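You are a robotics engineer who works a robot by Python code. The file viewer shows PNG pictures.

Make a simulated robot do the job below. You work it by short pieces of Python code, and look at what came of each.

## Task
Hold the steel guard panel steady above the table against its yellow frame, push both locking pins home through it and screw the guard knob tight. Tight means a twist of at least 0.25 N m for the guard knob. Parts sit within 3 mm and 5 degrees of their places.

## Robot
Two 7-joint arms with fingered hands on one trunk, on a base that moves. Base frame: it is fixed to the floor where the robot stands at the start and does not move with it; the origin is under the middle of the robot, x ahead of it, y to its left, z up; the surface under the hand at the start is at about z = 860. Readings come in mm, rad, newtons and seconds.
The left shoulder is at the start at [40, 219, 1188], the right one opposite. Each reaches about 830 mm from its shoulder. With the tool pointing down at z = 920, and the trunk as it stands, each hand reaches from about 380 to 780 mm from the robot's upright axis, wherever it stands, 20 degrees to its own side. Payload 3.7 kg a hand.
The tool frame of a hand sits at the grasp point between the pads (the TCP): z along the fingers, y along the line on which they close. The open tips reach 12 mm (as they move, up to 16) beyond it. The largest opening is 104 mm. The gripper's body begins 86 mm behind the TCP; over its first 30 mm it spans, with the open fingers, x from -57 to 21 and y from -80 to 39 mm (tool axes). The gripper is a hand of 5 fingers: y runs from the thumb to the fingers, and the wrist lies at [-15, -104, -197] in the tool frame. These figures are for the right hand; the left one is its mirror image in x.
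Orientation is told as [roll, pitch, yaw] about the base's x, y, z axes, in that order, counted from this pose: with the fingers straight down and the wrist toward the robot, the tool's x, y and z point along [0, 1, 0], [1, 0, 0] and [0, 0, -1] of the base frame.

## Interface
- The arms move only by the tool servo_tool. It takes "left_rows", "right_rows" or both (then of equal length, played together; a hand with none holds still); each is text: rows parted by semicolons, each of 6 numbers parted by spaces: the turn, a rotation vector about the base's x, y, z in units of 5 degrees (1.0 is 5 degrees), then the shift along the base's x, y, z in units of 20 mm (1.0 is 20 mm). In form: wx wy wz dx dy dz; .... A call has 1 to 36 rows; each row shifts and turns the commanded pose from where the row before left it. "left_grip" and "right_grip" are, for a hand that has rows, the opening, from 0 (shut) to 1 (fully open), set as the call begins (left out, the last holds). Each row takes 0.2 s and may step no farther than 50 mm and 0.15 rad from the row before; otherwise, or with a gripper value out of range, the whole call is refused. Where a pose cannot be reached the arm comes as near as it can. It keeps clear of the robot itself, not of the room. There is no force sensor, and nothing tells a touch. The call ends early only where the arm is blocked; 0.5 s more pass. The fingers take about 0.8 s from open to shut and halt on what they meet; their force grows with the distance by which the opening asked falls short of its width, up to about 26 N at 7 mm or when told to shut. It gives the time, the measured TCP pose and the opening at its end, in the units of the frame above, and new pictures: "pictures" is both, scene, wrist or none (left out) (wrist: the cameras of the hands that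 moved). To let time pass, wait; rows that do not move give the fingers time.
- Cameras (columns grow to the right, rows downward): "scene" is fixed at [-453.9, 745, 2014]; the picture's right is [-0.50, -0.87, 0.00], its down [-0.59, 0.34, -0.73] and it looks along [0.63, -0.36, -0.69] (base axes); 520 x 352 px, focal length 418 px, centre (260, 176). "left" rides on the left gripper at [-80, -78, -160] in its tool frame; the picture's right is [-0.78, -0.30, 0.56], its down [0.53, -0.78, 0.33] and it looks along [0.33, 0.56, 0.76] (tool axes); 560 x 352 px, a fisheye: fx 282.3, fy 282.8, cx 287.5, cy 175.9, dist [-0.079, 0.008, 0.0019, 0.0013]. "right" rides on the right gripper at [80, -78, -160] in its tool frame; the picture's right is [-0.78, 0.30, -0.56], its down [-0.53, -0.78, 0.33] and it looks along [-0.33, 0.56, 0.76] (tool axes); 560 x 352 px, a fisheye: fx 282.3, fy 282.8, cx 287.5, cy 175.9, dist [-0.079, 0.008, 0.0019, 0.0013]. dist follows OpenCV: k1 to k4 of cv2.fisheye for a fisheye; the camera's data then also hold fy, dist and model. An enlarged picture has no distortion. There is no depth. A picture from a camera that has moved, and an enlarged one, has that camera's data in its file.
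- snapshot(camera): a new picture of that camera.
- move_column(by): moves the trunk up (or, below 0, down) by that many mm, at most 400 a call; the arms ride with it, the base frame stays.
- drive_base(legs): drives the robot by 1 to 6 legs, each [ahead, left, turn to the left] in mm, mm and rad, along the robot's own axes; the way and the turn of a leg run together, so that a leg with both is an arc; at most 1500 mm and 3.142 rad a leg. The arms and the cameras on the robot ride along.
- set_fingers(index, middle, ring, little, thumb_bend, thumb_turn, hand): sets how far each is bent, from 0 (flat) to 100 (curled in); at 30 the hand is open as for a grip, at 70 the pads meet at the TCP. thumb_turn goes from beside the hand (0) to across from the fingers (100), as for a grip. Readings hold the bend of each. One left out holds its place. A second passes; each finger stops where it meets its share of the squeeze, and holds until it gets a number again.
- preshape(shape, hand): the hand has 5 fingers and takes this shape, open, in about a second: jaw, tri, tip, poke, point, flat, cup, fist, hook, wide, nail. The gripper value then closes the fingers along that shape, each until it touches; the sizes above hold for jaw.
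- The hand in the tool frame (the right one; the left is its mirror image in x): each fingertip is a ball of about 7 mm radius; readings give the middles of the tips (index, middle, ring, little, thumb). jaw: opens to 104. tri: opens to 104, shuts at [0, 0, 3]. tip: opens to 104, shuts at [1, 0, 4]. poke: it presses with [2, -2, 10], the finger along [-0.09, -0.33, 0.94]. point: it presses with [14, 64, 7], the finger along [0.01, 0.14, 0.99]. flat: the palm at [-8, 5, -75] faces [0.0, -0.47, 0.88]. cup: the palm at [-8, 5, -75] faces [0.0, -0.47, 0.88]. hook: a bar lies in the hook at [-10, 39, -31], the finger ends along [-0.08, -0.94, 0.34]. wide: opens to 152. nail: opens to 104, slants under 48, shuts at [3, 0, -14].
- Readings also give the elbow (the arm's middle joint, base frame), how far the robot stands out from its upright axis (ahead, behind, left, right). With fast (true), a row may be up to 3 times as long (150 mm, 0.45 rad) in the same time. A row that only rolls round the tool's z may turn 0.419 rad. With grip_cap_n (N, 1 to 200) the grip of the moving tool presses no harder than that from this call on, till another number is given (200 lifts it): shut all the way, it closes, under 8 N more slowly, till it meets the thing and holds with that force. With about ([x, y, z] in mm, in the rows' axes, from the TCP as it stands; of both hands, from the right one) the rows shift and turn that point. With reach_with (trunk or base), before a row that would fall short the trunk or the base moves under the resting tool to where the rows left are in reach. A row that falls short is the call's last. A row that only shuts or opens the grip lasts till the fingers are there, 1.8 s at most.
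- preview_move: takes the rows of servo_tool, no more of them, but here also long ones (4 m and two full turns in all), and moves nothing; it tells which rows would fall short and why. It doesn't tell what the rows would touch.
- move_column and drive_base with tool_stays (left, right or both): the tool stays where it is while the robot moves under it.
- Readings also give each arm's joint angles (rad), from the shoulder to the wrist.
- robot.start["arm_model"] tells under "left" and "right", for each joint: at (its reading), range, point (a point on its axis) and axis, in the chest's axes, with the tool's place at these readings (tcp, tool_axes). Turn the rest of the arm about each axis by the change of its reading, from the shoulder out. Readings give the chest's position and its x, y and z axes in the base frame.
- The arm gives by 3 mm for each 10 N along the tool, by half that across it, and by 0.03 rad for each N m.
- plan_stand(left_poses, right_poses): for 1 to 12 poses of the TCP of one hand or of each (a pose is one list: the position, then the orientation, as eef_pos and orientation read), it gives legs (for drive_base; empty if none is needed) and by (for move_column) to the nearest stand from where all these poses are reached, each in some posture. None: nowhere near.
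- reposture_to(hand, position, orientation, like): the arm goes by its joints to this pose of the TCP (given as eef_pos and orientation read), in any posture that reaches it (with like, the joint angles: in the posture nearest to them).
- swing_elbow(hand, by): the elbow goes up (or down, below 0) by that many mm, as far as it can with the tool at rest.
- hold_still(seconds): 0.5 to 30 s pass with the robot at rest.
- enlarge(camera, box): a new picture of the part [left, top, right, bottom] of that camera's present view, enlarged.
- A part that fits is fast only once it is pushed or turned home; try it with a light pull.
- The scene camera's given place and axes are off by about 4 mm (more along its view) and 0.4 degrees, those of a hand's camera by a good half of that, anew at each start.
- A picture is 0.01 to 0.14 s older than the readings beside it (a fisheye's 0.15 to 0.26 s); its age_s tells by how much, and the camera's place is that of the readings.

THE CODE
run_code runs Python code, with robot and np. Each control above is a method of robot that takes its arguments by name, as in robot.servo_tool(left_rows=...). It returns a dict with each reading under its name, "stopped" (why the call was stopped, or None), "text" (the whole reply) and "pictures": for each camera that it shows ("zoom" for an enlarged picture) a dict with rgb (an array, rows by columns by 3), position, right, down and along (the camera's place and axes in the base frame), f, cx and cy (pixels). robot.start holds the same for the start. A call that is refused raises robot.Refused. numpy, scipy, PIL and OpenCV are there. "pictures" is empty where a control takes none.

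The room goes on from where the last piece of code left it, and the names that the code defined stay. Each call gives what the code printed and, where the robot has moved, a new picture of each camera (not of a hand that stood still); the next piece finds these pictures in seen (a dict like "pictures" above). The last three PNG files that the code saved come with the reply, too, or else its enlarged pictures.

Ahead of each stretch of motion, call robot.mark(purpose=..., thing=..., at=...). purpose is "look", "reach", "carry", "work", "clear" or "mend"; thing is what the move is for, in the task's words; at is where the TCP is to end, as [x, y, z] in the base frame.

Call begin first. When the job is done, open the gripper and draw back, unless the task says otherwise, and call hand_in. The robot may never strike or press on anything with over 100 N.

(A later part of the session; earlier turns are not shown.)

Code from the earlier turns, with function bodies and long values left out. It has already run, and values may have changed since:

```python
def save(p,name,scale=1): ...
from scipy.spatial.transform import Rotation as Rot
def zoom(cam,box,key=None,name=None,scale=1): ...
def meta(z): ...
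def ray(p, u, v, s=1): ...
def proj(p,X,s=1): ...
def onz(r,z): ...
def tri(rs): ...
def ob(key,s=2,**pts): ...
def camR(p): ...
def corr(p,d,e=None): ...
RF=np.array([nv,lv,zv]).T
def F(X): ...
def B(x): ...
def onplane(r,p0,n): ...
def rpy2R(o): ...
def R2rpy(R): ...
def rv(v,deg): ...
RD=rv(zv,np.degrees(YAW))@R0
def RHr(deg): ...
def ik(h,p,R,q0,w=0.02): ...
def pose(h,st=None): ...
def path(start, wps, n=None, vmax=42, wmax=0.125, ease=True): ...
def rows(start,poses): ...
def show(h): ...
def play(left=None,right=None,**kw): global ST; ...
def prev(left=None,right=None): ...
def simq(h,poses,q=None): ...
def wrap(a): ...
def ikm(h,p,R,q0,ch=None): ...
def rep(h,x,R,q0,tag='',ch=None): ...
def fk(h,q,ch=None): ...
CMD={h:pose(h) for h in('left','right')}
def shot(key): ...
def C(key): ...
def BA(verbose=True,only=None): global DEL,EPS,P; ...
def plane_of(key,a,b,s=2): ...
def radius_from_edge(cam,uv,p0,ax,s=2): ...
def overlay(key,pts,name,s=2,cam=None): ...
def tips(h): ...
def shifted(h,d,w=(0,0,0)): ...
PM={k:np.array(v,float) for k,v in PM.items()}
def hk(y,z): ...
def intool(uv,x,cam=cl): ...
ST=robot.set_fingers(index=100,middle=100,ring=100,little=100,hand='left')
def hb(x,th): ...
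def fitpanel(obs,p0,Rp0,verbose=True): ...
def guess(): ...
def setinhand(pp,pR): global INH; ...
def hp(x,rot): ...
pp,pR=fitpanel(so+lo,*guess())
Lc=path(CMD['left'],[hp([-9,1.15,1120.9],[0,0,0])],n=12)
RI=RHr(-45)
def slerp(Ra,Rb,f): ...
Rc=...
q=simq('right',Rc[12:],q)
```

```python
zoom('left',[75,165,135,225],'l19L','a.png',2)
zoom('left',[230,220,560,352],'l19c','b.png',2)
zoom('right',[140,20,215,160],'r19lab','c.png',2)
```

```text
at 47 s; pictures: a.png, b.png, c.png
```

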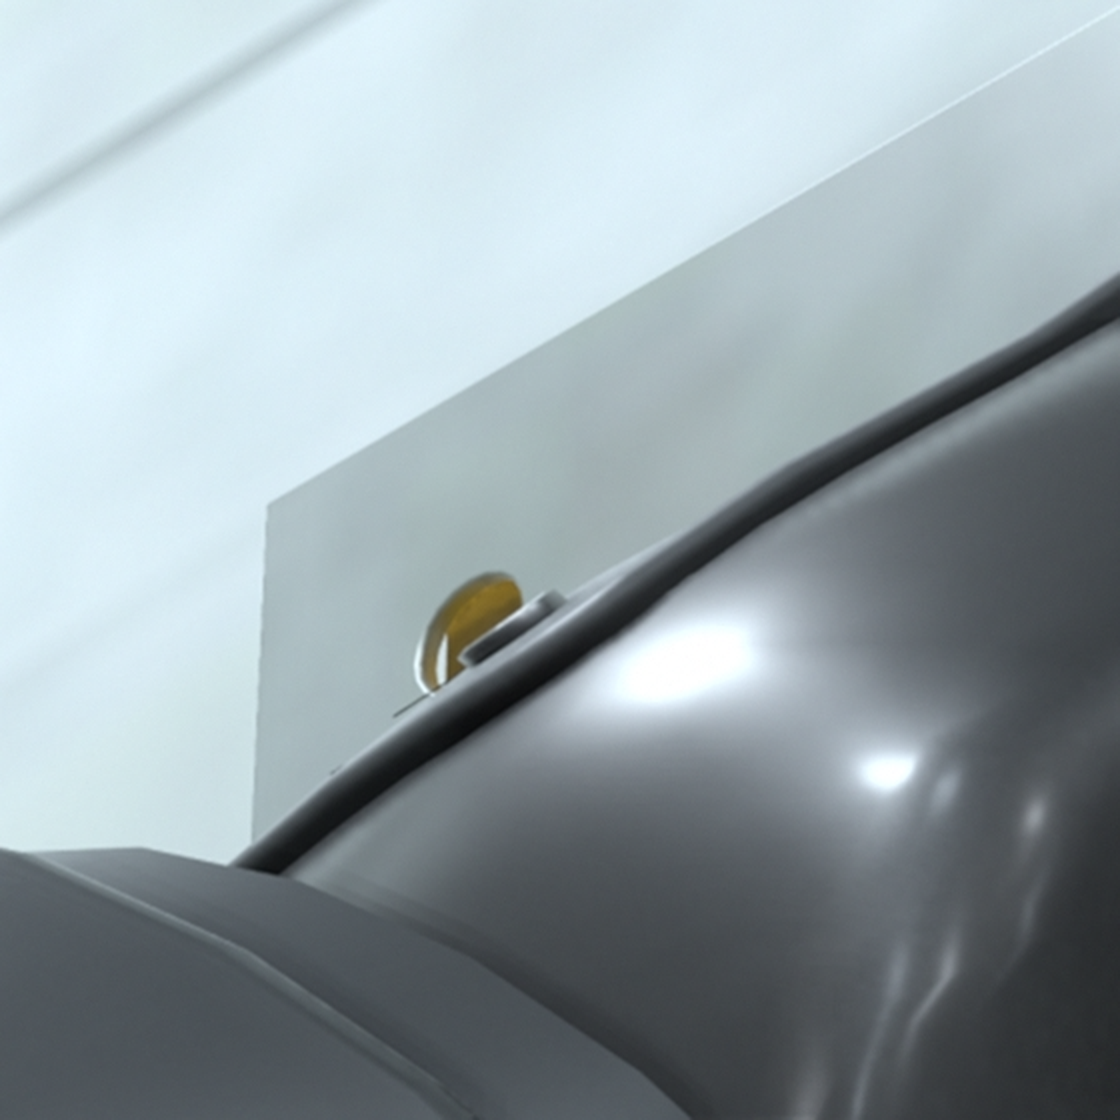

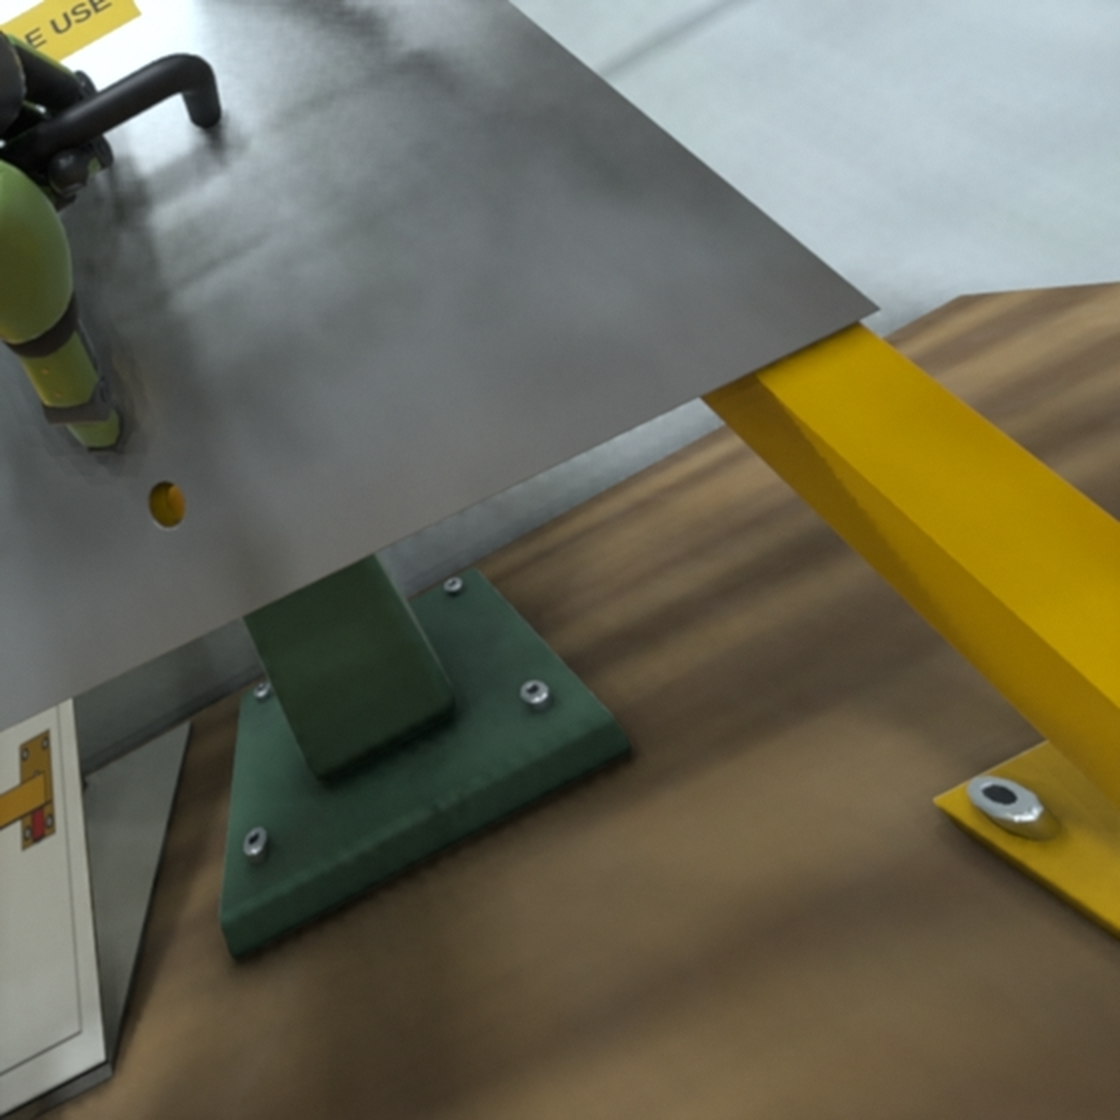

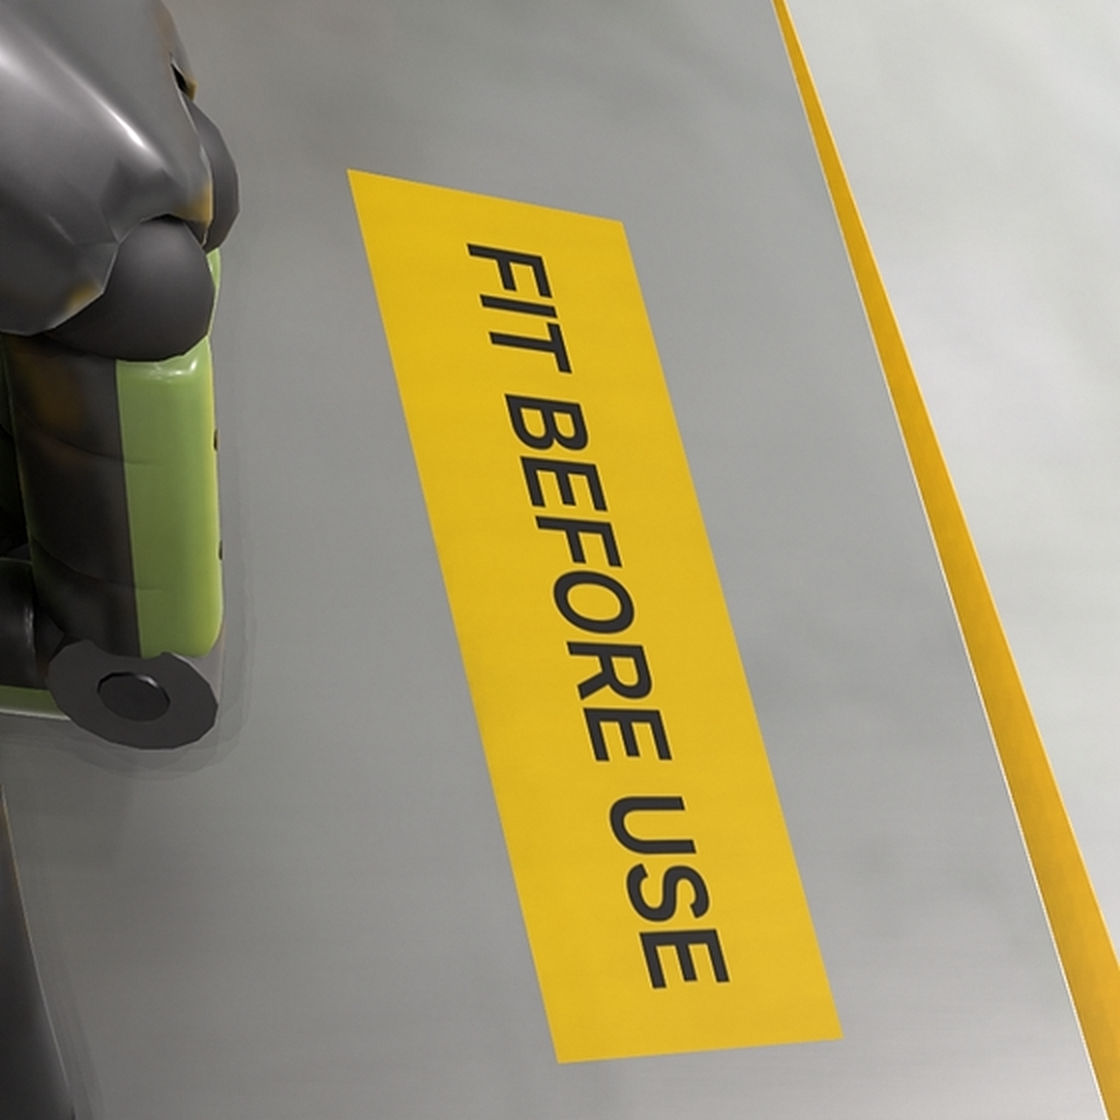

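```python
V19=[('s19L','TL',279,401),('s19L','hL',342.5,456),('s19L','labTL',566,345),('s19L','labBL',560,467),('s19L','labTR',882,141),('s19L','labBR',871,258),
('s19R','hR',554,262),('s19R','TR',611,146),('s19K','hK',694,171),('s19K','BL',288,552),
('r19','hR',415.5,667),('r19w','hK',111,812),('r19w','hL',804.5,620.5),('r19w','TL',846,608),('r19lab','labBL',347,168),('r19lab','labTL',623,222),('r19lab','labTR',844,1038),('r19lab','labBR',558,1063),
('l19r','hR',325,571),('l19r','TR',369,339),('l19L','TL',267,505),('l19c','BR',880,309),('l19c','hK',167,505)]
def addq(V,tag):
    for k,n,u,v in V: ob(k,**{tag+n:(u,v)})
addq(V19,'q19'); ob('l19c',bRbl=(998,794)); ob('l19r',topRR=(143,441))
BA(only=['hL','hR','hK','pin2','knob']+['q19'+k for k in PM])
pp,pR=fitpanel(V19,*guess())
for k in ('hL','hR','hK','BL','BR'): print(k,F(pp+pR@PM[k]))
for k in PM:
    if 'q19'+k in P: print(k,pR.T@(P['q19'+k]-pp))
```

```text
[[-3.39  0.74  9.86  0.18 -0.23 -0.39]
 [-1.53  1.33 -1.11  0.05  0.22  0.04]
 [-3.32 -0.41  0.34  0.06 -0.16 -0.08]]
l [-0.   -0.05  0.1 ] [-0.01 -0.02 -0.01]
l [-0.62 -0.21 -0.29] [-0.04  0.07 -0.01]
l [0.1  0.53 0.29] [ 0.08 -0.03  0.01]
l [-0.13 -0.21 -0.81] [-0.    0.07 -0.01]
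l [0.03 0.23 0.38] [ 0.12 -0.04  0.04]
l [-0.67 -0.46  0.01] [-0.12 -0.03 -0.1 ]
r [ 0.03  0.57 -0.68] [0.08 0.05 0.01]
r [0.05 0.13 0.44] [ 0.01 -0.05  0.02]
r [-0.18 -0.13  0.22] [0.   0.02 0.  ]
r [ 0.14  0.14 -0.17] [ 0.03 -0.01 -0.  ]
r [0.5  0.06 0.33] [-0.02 -0.05  0.02]
r [ 0.66 -0.62 -0.07] [ 0.04  0.02 -0.09]
rms 0.31404334625917274 [('r_frame', 'tip', array([-0.9,  1.4])), ('r_panel', 'topRj', array([ 0.2, -1.4]))]
hK [  -2.32    3.16 1010.8 ]
hL [  -3.26  172.6  1230.63]
hR [  -3.08 -166.29 1230.92]
knob [-191.73 -336.28  924.12]
pin2 [-191.54 -276.83  927.33]
q19TL [ -19.28  191.56 1269.86]
q19TR [ -18.38 -197.42 1253.06]
q19hK [  -6.48    7.15 1012.09]
q19hL [ -17.97  167.66 1239.07]
q19hR [ -17.   -171.79 1224.57]
q19labBL [ -15.63   75.07 1184.9 ]
q19labBR [ -15.23  -74.65 1178.62]
q19labTL [ -17.64   73.15 1224.94]
q19labTR [ -17.29  -76.38 1218.65]
res [ 4.1  0.1 -0.2  1.  -2.   0.6 -1.7 -1.6 -0.9 -0.2 -0.9 -1.   1.6 -0.7 -0.8  0.9 -1.9  3.6 -1.3  2.1  2.3 -0.6 -4.4  0.6  0.7 -0.2 -0.8 -0.6  0.   0.9 -1.
 -0.9 -0.4  2.8  0.7  3.4 -2.3 -1.5 -3.   0.   1.4 -2.4 -1.9  4.7  1.5  3.5]
 centre F [ -11.72    2.74 1121.52] rot vs upright (n,l,z) deg [ 2.42 -3.07  0.11]
 bar centre in tool [ 16.07   6.6  -56.11] rot in hand (n,l,z of panel) [-3.94 -6.81 16.56]
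hL [ -18.16  167.92 1239.11]
hR [ -17.11 -171.77 1224.81]
hK [  -5.8     7.41 1011.07]
BL [ -4.83 202.48 990.  ]
BR [  -3.63 -185.18  973.68]
TL [  0.54 194.91 140.44]
TR [   0.22 -194.44  140.03]
hL [  0.19 169.73 110.66]
hR [   0.09 -170.03  110.46]
hK [  -0.63   -0.22 -109.64]
labTR [ -0.43 -74.95 100.54]
labBR [ -0.52 -74.91  60.42]
labTL [ -0.32  74.71 100.53]
labBL [-0.45 74.94 60.4 ]
at 47 s; pictures: none, as the robot has not moved
```

```python
HR=F(P['hR']);HL=F(P['hL']);HK=F(P['hK'])
CEN=np.array([-5.0,(HR[1]+HL[1])/2,(HR[2]+HL[2])/2-110.5]); print(CEN)
PM['hK']=np.array([0,0,-109.8]);PM['hL']=np.array([0,169.8,110.5]);PM['hR']=np.array([0,-169.8,110.5])
OFFp=RF@np.array([-.3,-3.7,.2]); OFFR=Rot.from_rotvec(RF@np.radians([-.62,.16,-.16])).as_matrix()
def setinhand_meas(pp,pR):
    global INH
    tp,tR=pose('left'); tp=tp-OFFp; tR=OFFR.T@tR; INH=(tR.T@(pp-tp),tR.T@pR)
setinhand_meas(pp,pR)
a_=hp([-12.5,2.8,1121.3],[2.0,-1.0,0]); b_=hp(CEN+[-3.5,0,0],[0,.6,0])
print(F(CMD['left'][0]),F(a_[0]),F(b_[0]))
robot.mark(purpose='carry',thing='steel guard panel',at=b_[0].round().tolist())
play(left=path(CMD['left'],[a_],n=2,ease=False)+path(a_,[b_],n=6))
print(ST['left_fingertips'],ST['left_bend'],ST['right_fingertips'])
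zoom('scene',[208,72,268,130],'s20L','a.png',2)
zoom('right',[200,180,320,280],'r20','b.png',2)
zoom('left',[330,10,430,90],'l20r','c.png',2)
```

```text
[  -5.      3.16 1120.28]
[  -4.86  -23.03 1107.27] [  -8.39  -23.5  1105.61] [  -4.81  -23.68 1105.41]
left F [  -5.67  -26.64 1106.2 ] err [-0.86 -2.97  0.79] rot err deg [-0.75 -0.35  0.14] open 71.1 q [0.948, 0.005, -1.11, 1.192, -1.398, -0.754, 1.941] elbow [-381.74  291.05 1008.6 ]
stopped None clock 49.3 chest [23.7, -48.6, 1187.8]
[[-5.9, -1.7, -43.3], [10.2, -3.9, -53.3], [25.4, -10.9, -65.1], [39.1, -7.3, -63.6], [31.7, -72.9, -13.5]] [90.0, 97.0, 100.0, 98.0, 0.0, 100.0] [[8.8, 11.4, 3.0], [-7.3, 13.9, 4.3], [-24.9, -4.9, -65.7], [-36.8, -5.2, -70.2], [-3.2, -14.6, 3.4]]
at 49 s; pictures: scene, left, a.png, b.png, c.png
```

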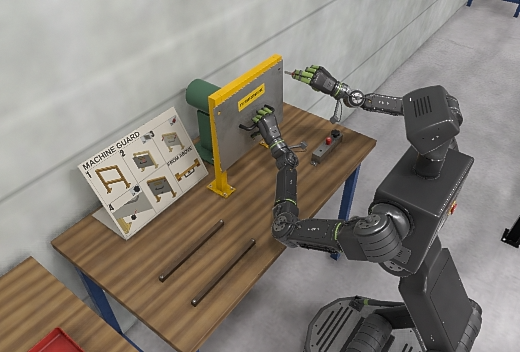

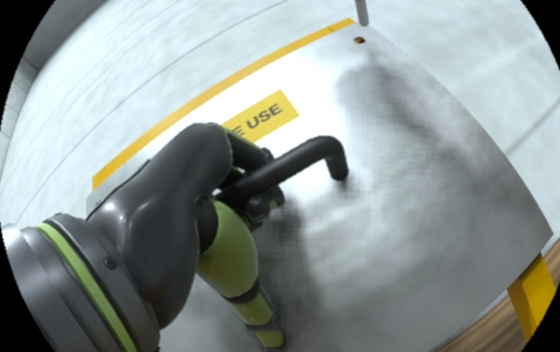

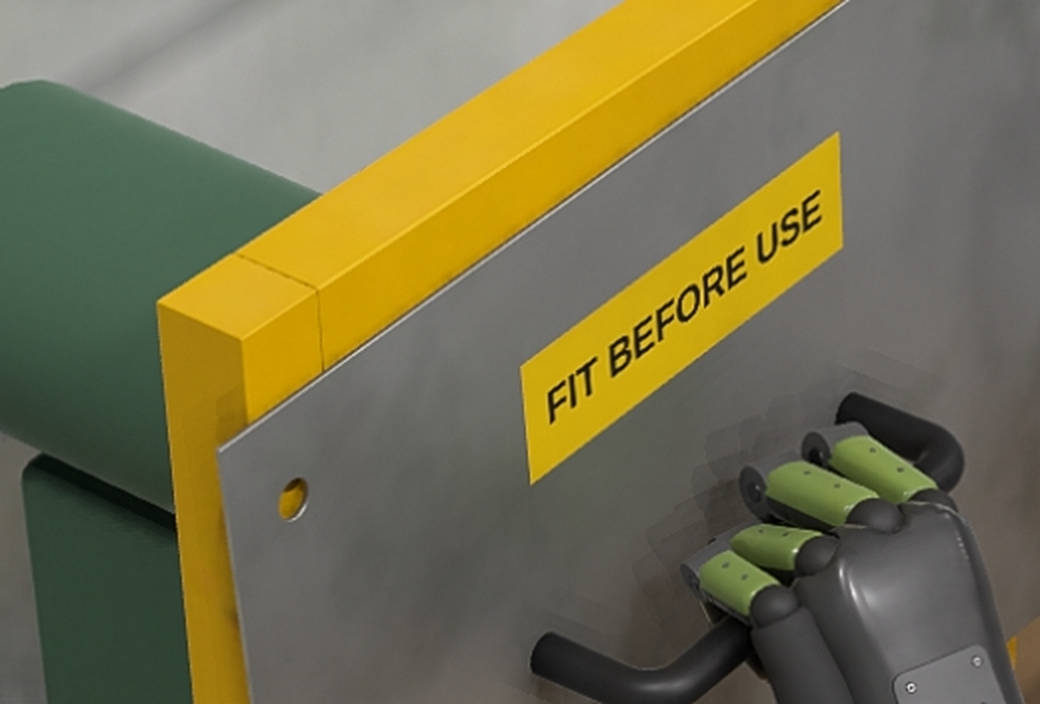

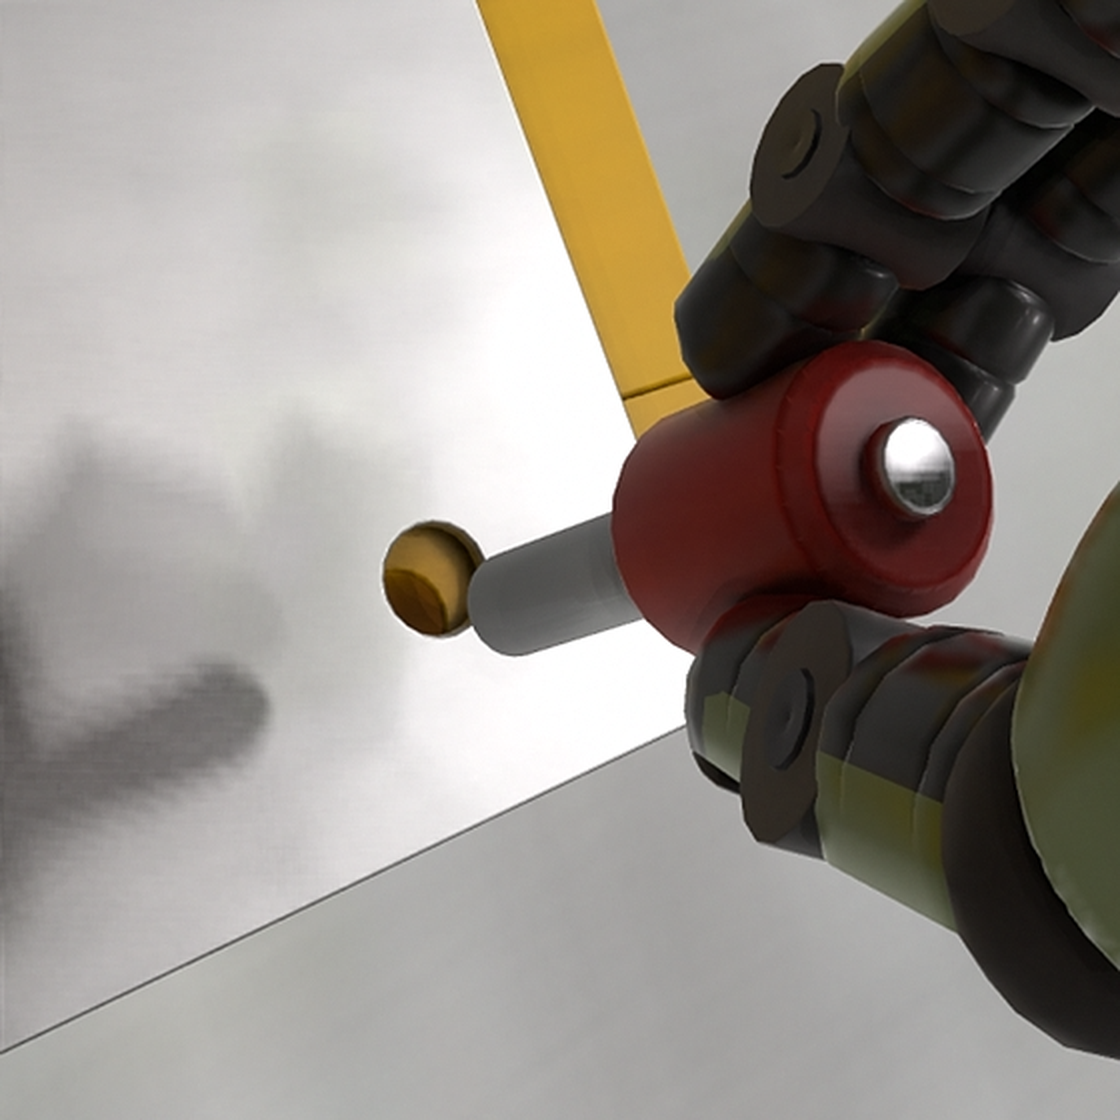

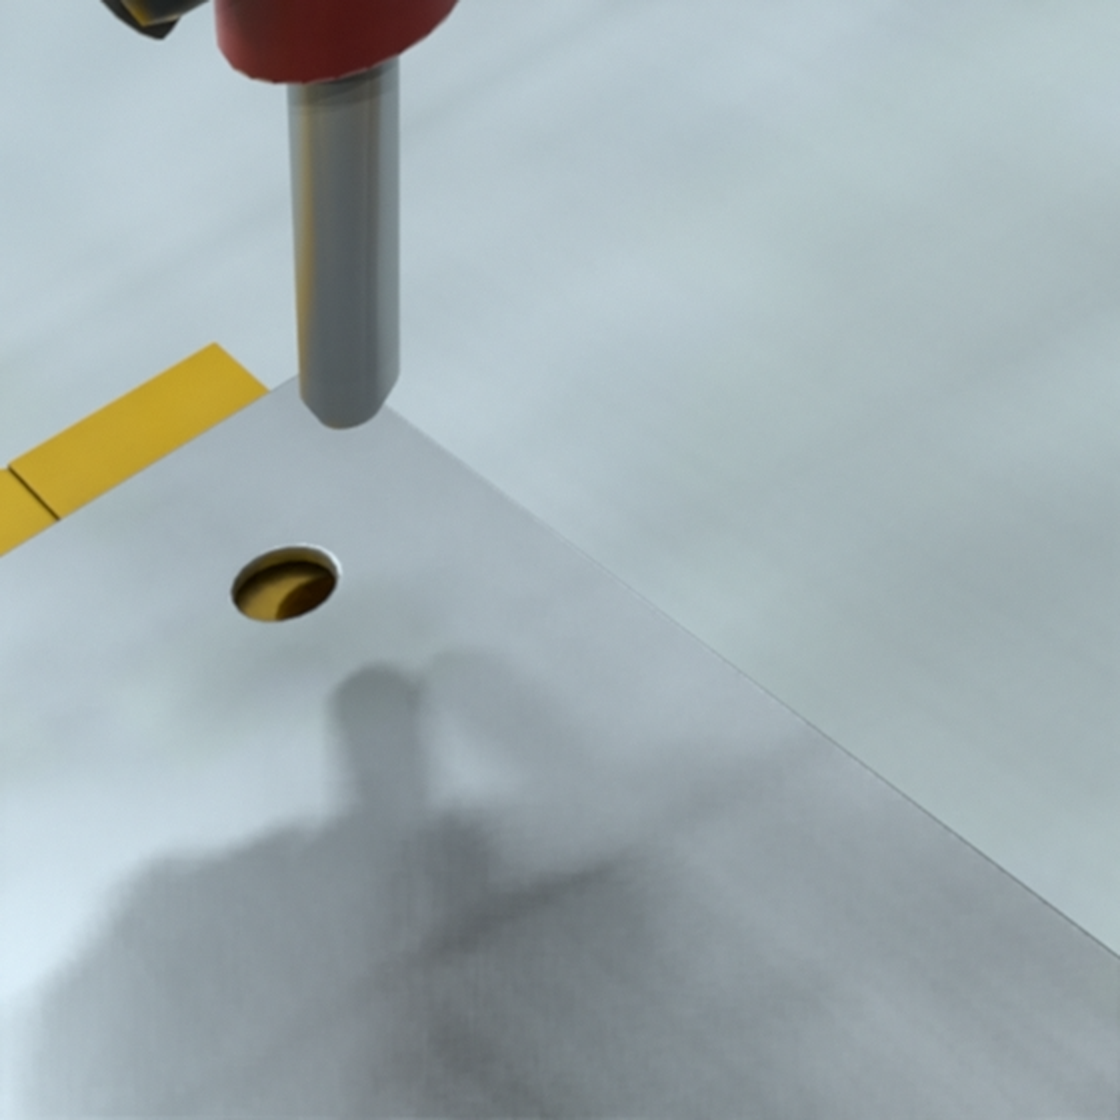

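```python
zoom('scene',[250,50,310,108],'s20R','a.png',2)
zoom('scene',[205,125,270,183],'s20K','b.png',2)
zoom('right',[0,10,230,200],'r20w','c.png',2)
```

```text
at 49 s; pictures: a.png, b.png, c.png
```

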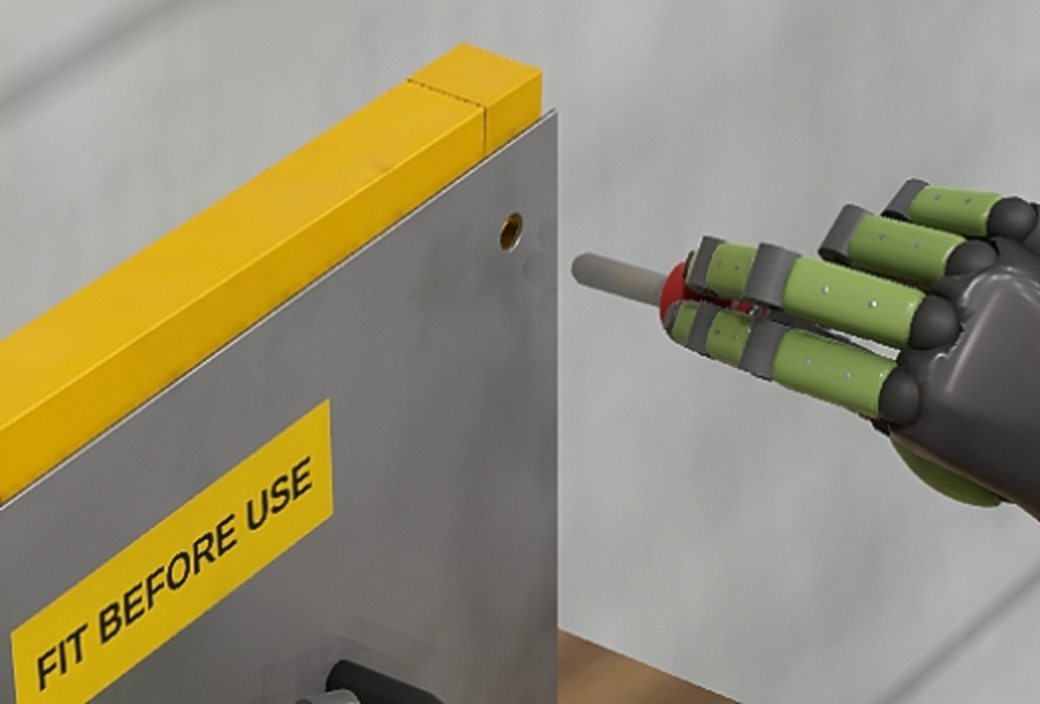

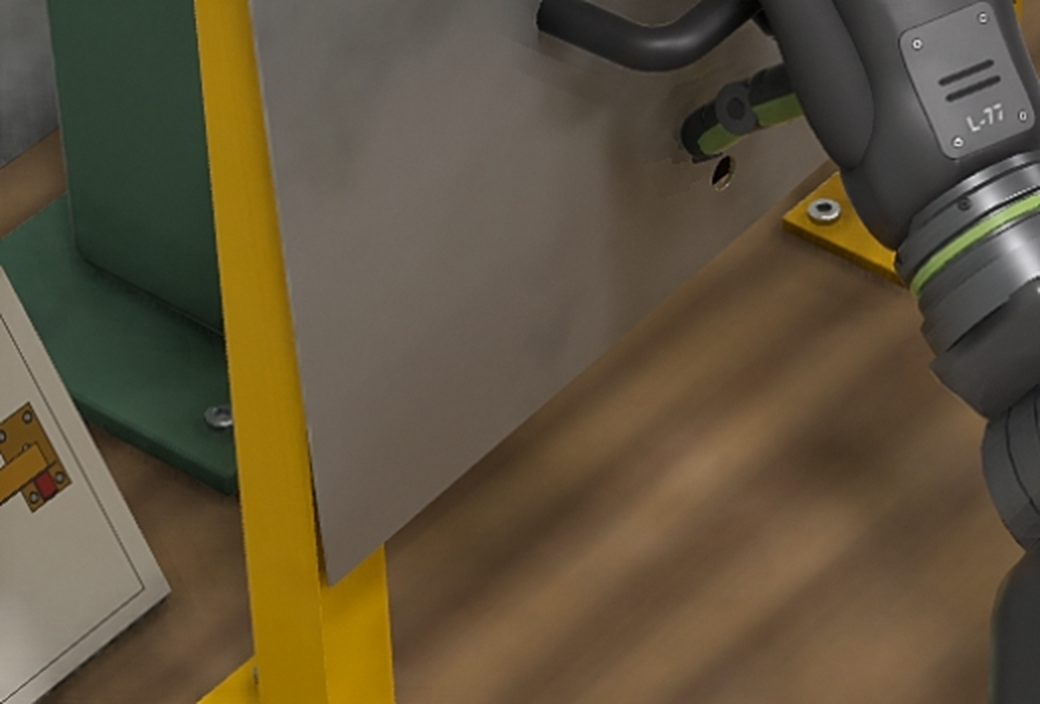

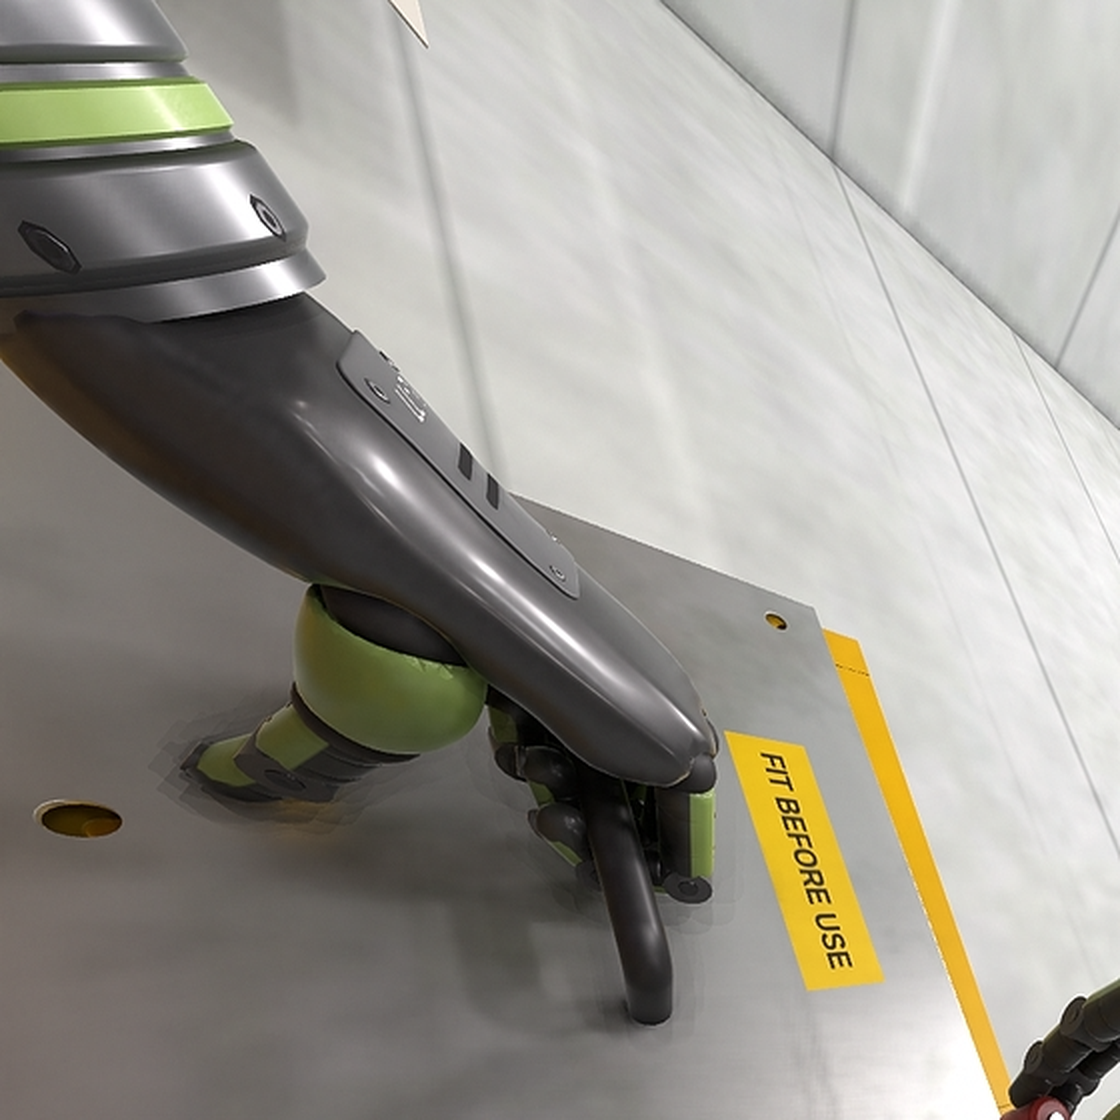

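```python
V20=[('s20L','TL',219,449),('s20L','hL',293.5,499),('s20L','labTL',520,366),('s20L','labBL',531,487),('s20L','labTR',840,130),('s20L','labBR',843,245),
('s20R','hR',511,232),('s20R','TR',557,110),('s20K','hK',723,173),('s20K','BL',332,587),
('r20','hR',434,578),('r20w','hK',78,820),('r20w','hL',775.5,620.5),('r20w','TL',814,608),('r20w','labBL',724,733),('r20w','labTL',804,746),('r20w','labTR',885,982),('r20w','labBR',807,991),
('l20r','hR',286,582)]
addq(V20,'q20'); ob('l20r',topRR=(216,343),topRj=(8,466))
BA(only=['hL','hR','hK']+['q20'+k for k in PM])
def report(V):
    global pp,pR
    pp,pR=fitpanel(V,*guess())
    for k in ('hL','hR','hK'): print(k,F(pp+pR@PM[k])-F(P[k]))
report(V20)
for c_ in 'sr': fitpanel([v for v in V20 if v[0][0]==c_],*guess())
```

```text
[[-3.83 -0.14 11.29  0.14 -0.21 -0.41]
 [-1.64  1.25 -1.18  0.05  0.24  0.06]
 [-3.92 -0.63  0.32  0.05 -0.13 -0.11]]
l [0.01 0.02 0.09] [-0.01 -0.02  0.  ]
l [-0.65 -0.23 -0.32] [-0.04  0.08 -0.01]
l [0.06 0.57 0.23] [ 0.08 -0.02  0.01]
l [-0.19 -0.12 -0.94] [0.   0.09 0.01]
l [0.09 0.44 0.34] [ 0.1  -0.03  0.07]
l [-0.26 -0.63  0.19] [ 0.07 -0.05 -0.07]
l [-0.53 -0.28 -0.02] [-0.15 -0.   -0.07]
r [-0.01  0.66 -0.65] [0.09 0.05 0.01]
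r [0.09 0.2  0.33] [ 0.01 -0.05  0.02]
r [-0.14 -0.08  0.24] [0.01 0.01 0.01]
r [ 0.18  0.12 -0.11] [ 0.03 -0.02 -0.  ]
r [0.54 0.04 0.39] [-0.02 -0.06  0.02]
r [ 0.58 -0.6  -0.01] [ 0.06  0.02 -0.08]
r [ 0.13 -0.1  -0.12] [-0.01  0.   -0.02]
rms 0.31097819646829394 [('r_frame', 'tip', array([-0.8,  1.4])), ('r_panel', 'topRj', array([ 0.1, -1.5])), ('r20w', 'q20labBL', array([-1. , -0.6]))]
hK [  -2.72    3.55 1010.9 ]
hL [  -3.5   172.77 1230.53]
hR [  -3.36 -165.61 1230.79]
q20TL [  -5.96  201.57 1254.44]
q20hK [ -12.63    0.13 1009.8 ]
q20hL [  -7.    176.11 1225.17]
q20hR [  -6.05 -163.01 1234.39]
q20labBL [  -8.05   79.2  1177.04]
q20labBR [  -7.94  -70.03 1182.22]
q20labTL [  -7.39   81.21 1217.94]
q20labTR [  -7.11  -69.04 1221.85]
res [ 1.7  1.2 -0.4  0.2 -1.6  0.  -2.5 -2.2 -1.9 -0.7 -1.1  0.8  0.4 -0.6 -0.3  0.4 -0.9  1.3  0.1  2.   1.3  1.4  0.4 -0.8  0.5  0.  -0.1 -0.2 -0.6 -2.7 -0.6
  0.  -0.2  0.2 -0.1  0.5  0.4 -0.8]
 centre F [  -9.51    3.54 1119.48] rot vs upright (n,l,z) deg [-1.56  1.56  0.15]
 bar centre in tool [ 15.79   6.63 -56.19] rot in hand (n,l,z of panel) [-5.57 -5.56 16.3 ]
hL [-3.52  3.53 -5.26]
hR [-2.63  2.43  3.73]
hK [-9.78 -3.01 -1.14]
res [ 1.9  1.1 -0.2 -0.  -1.2 -0.1 -2.  -2.5 -1.1 -0.5 -0.3  0.7  1.4 -0.4  0.7  0.8  0.   0.5  0.8  0.4]
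 centre F [  -8.68    2.11 1118.49] rot vs upright (n,l,z) deg [-1.61  1.57  0.04]
 bar centre in tool [ 14.7    5.85 -54.9 ] rot in hand (n,l,z of panel) [-5.61 -5.56 16.19]
res [ 0.2  0.3  0.6 -0.6  0.   0.4 -0.6  0.2 -0.7 -2.3 -0.8  0.5 -0.3  0.4  0.1  0.7]
 centre F [  -9.3     3.53 1119.59] rot vs upright (n,l,z) deg [-1.65  1.77  0.22]
 bar centre in tool [ 15.81   6.92 -56.  ] rot in hand (n,l,z of panel) [-5.68 -5.36 16.36]
at 49 s; pictures: none, as the robot has not moved
```

```python
def refreshH():
    global HR,HL,HK,CEN
    HR=F(P['hR']);HL=F(P['hL']);HK=F(P['hK']); CEN=np.array([(HR[0]+HL[0])/2-2,(HR[1]+HL[1])/2,(HR[2]+HL[2])/2-110.5])
refreshH(); print(CEN)
setinhand(pp,pR)
a_=hp([-9.8,CEN[1],CEN[2]],[0,1.4,0]); b_=hp(CEN+[2,0,0],[0,.8,0])
robot.mark(purpose='work',thing='steel guard panel',at=b_[0].round().tolist())
play(left=path(CMD['left'],[a_],n=4)+path(a_,[b_],n=4))
print(ST['left_fingertips'],ST['left_bend'],ST['right_fingertips'])
zoom('scene',[208,72,268,130],'s21L','a.png',2)
zoom('right',[200,180,320,280],'r21','b.png',2)
zoom('left',[330,10,430,90],'l21r','c.png',2)
```

```text
[  -5.43    3.58 1120.16]
left F [  -0.29  -26.78 1104.7 ] err [-1.68 -3.53 -0.72] rot err deg [-1.14  0.55  0.13] open 69.8 q [0.96, 0.003, -1.11, 1.169, -1.396, -0.735, 1.941] elbow [-375.45  291.5  1013.5 ]
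stopped None clock 51.4 chest [21.8, -49.0, 1187.8]
[[-5.9, -1.7, -43.3], [10.2, -3.9, -53.3], [25.4, -10.9, -65.1], [39.1, -7.3, -63.6], [36.1, -68.1, -12.7]] [90.0, 97.0, 100.0, 98.0, 0.0, 100.0] [[9.0, 13.2, 4.2], [-7.1, 10.5, 4.5], [-24.9, -4.9, -65.7], [-36.8, -5.2, -70.2], [3.6, -16.0, 2.9]]
at 51 s; pictures: scene, left, a.png, b.png, c.png
```

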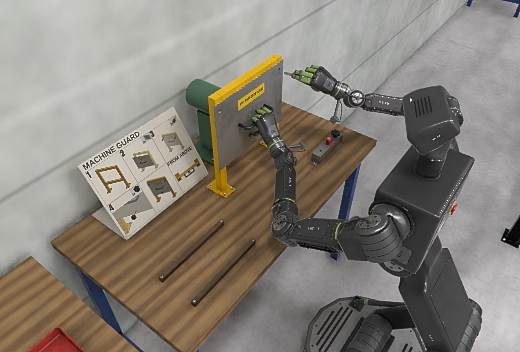

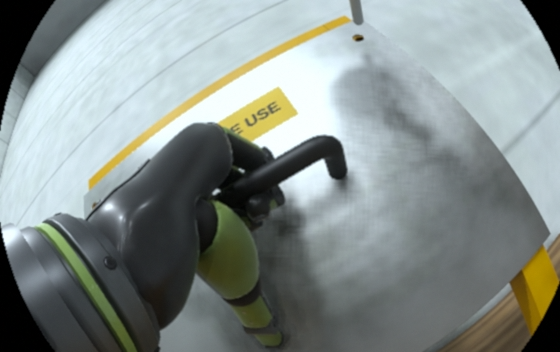

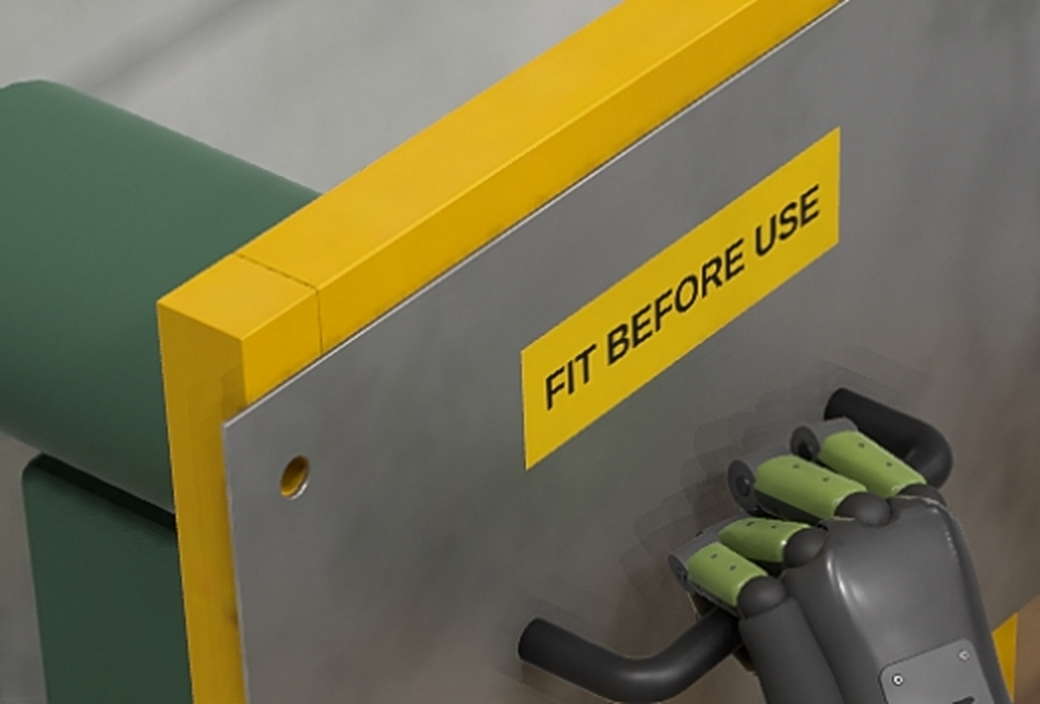

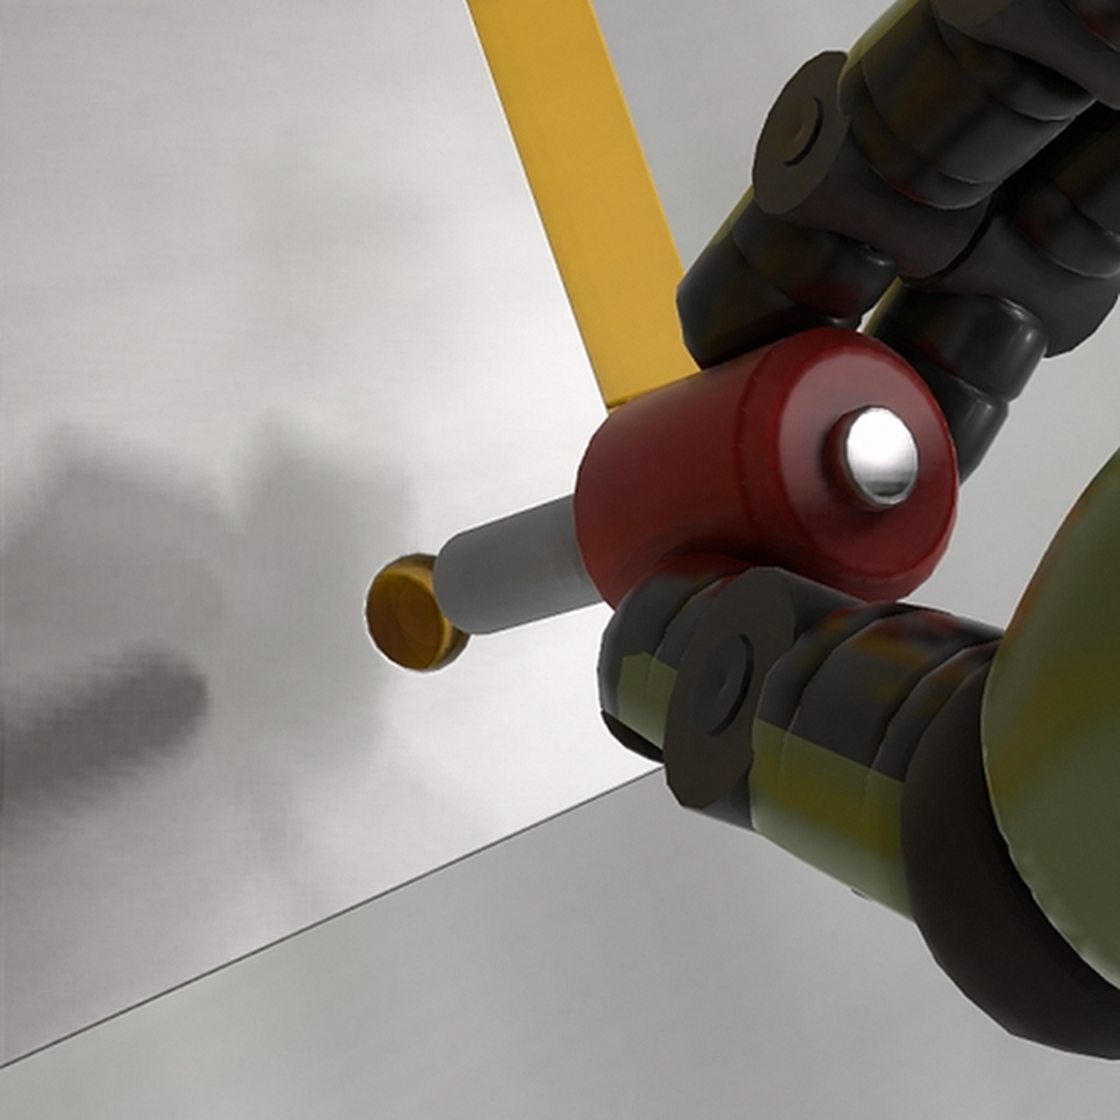

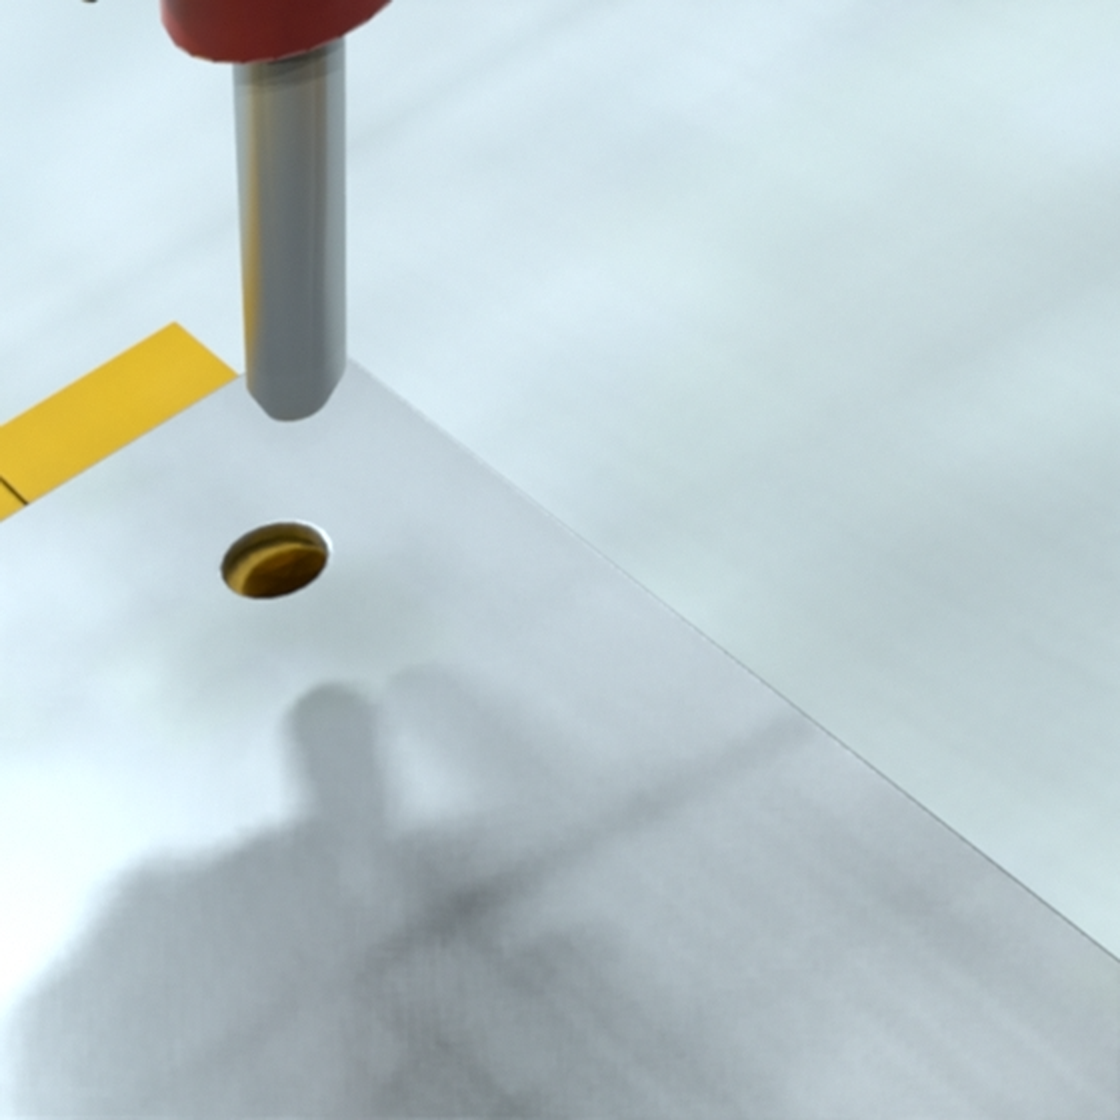

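```python
zoom('scene',[250,50,310,108],'s21R','a.png',2)
zoom('scene',[205,125,270,183],'s21K','b.png',2)
zoom('right',[0,10,230,200],'r21w','c.png',2)
```

```text
at 51 s; pictures: a.png, b.png, c.png
```

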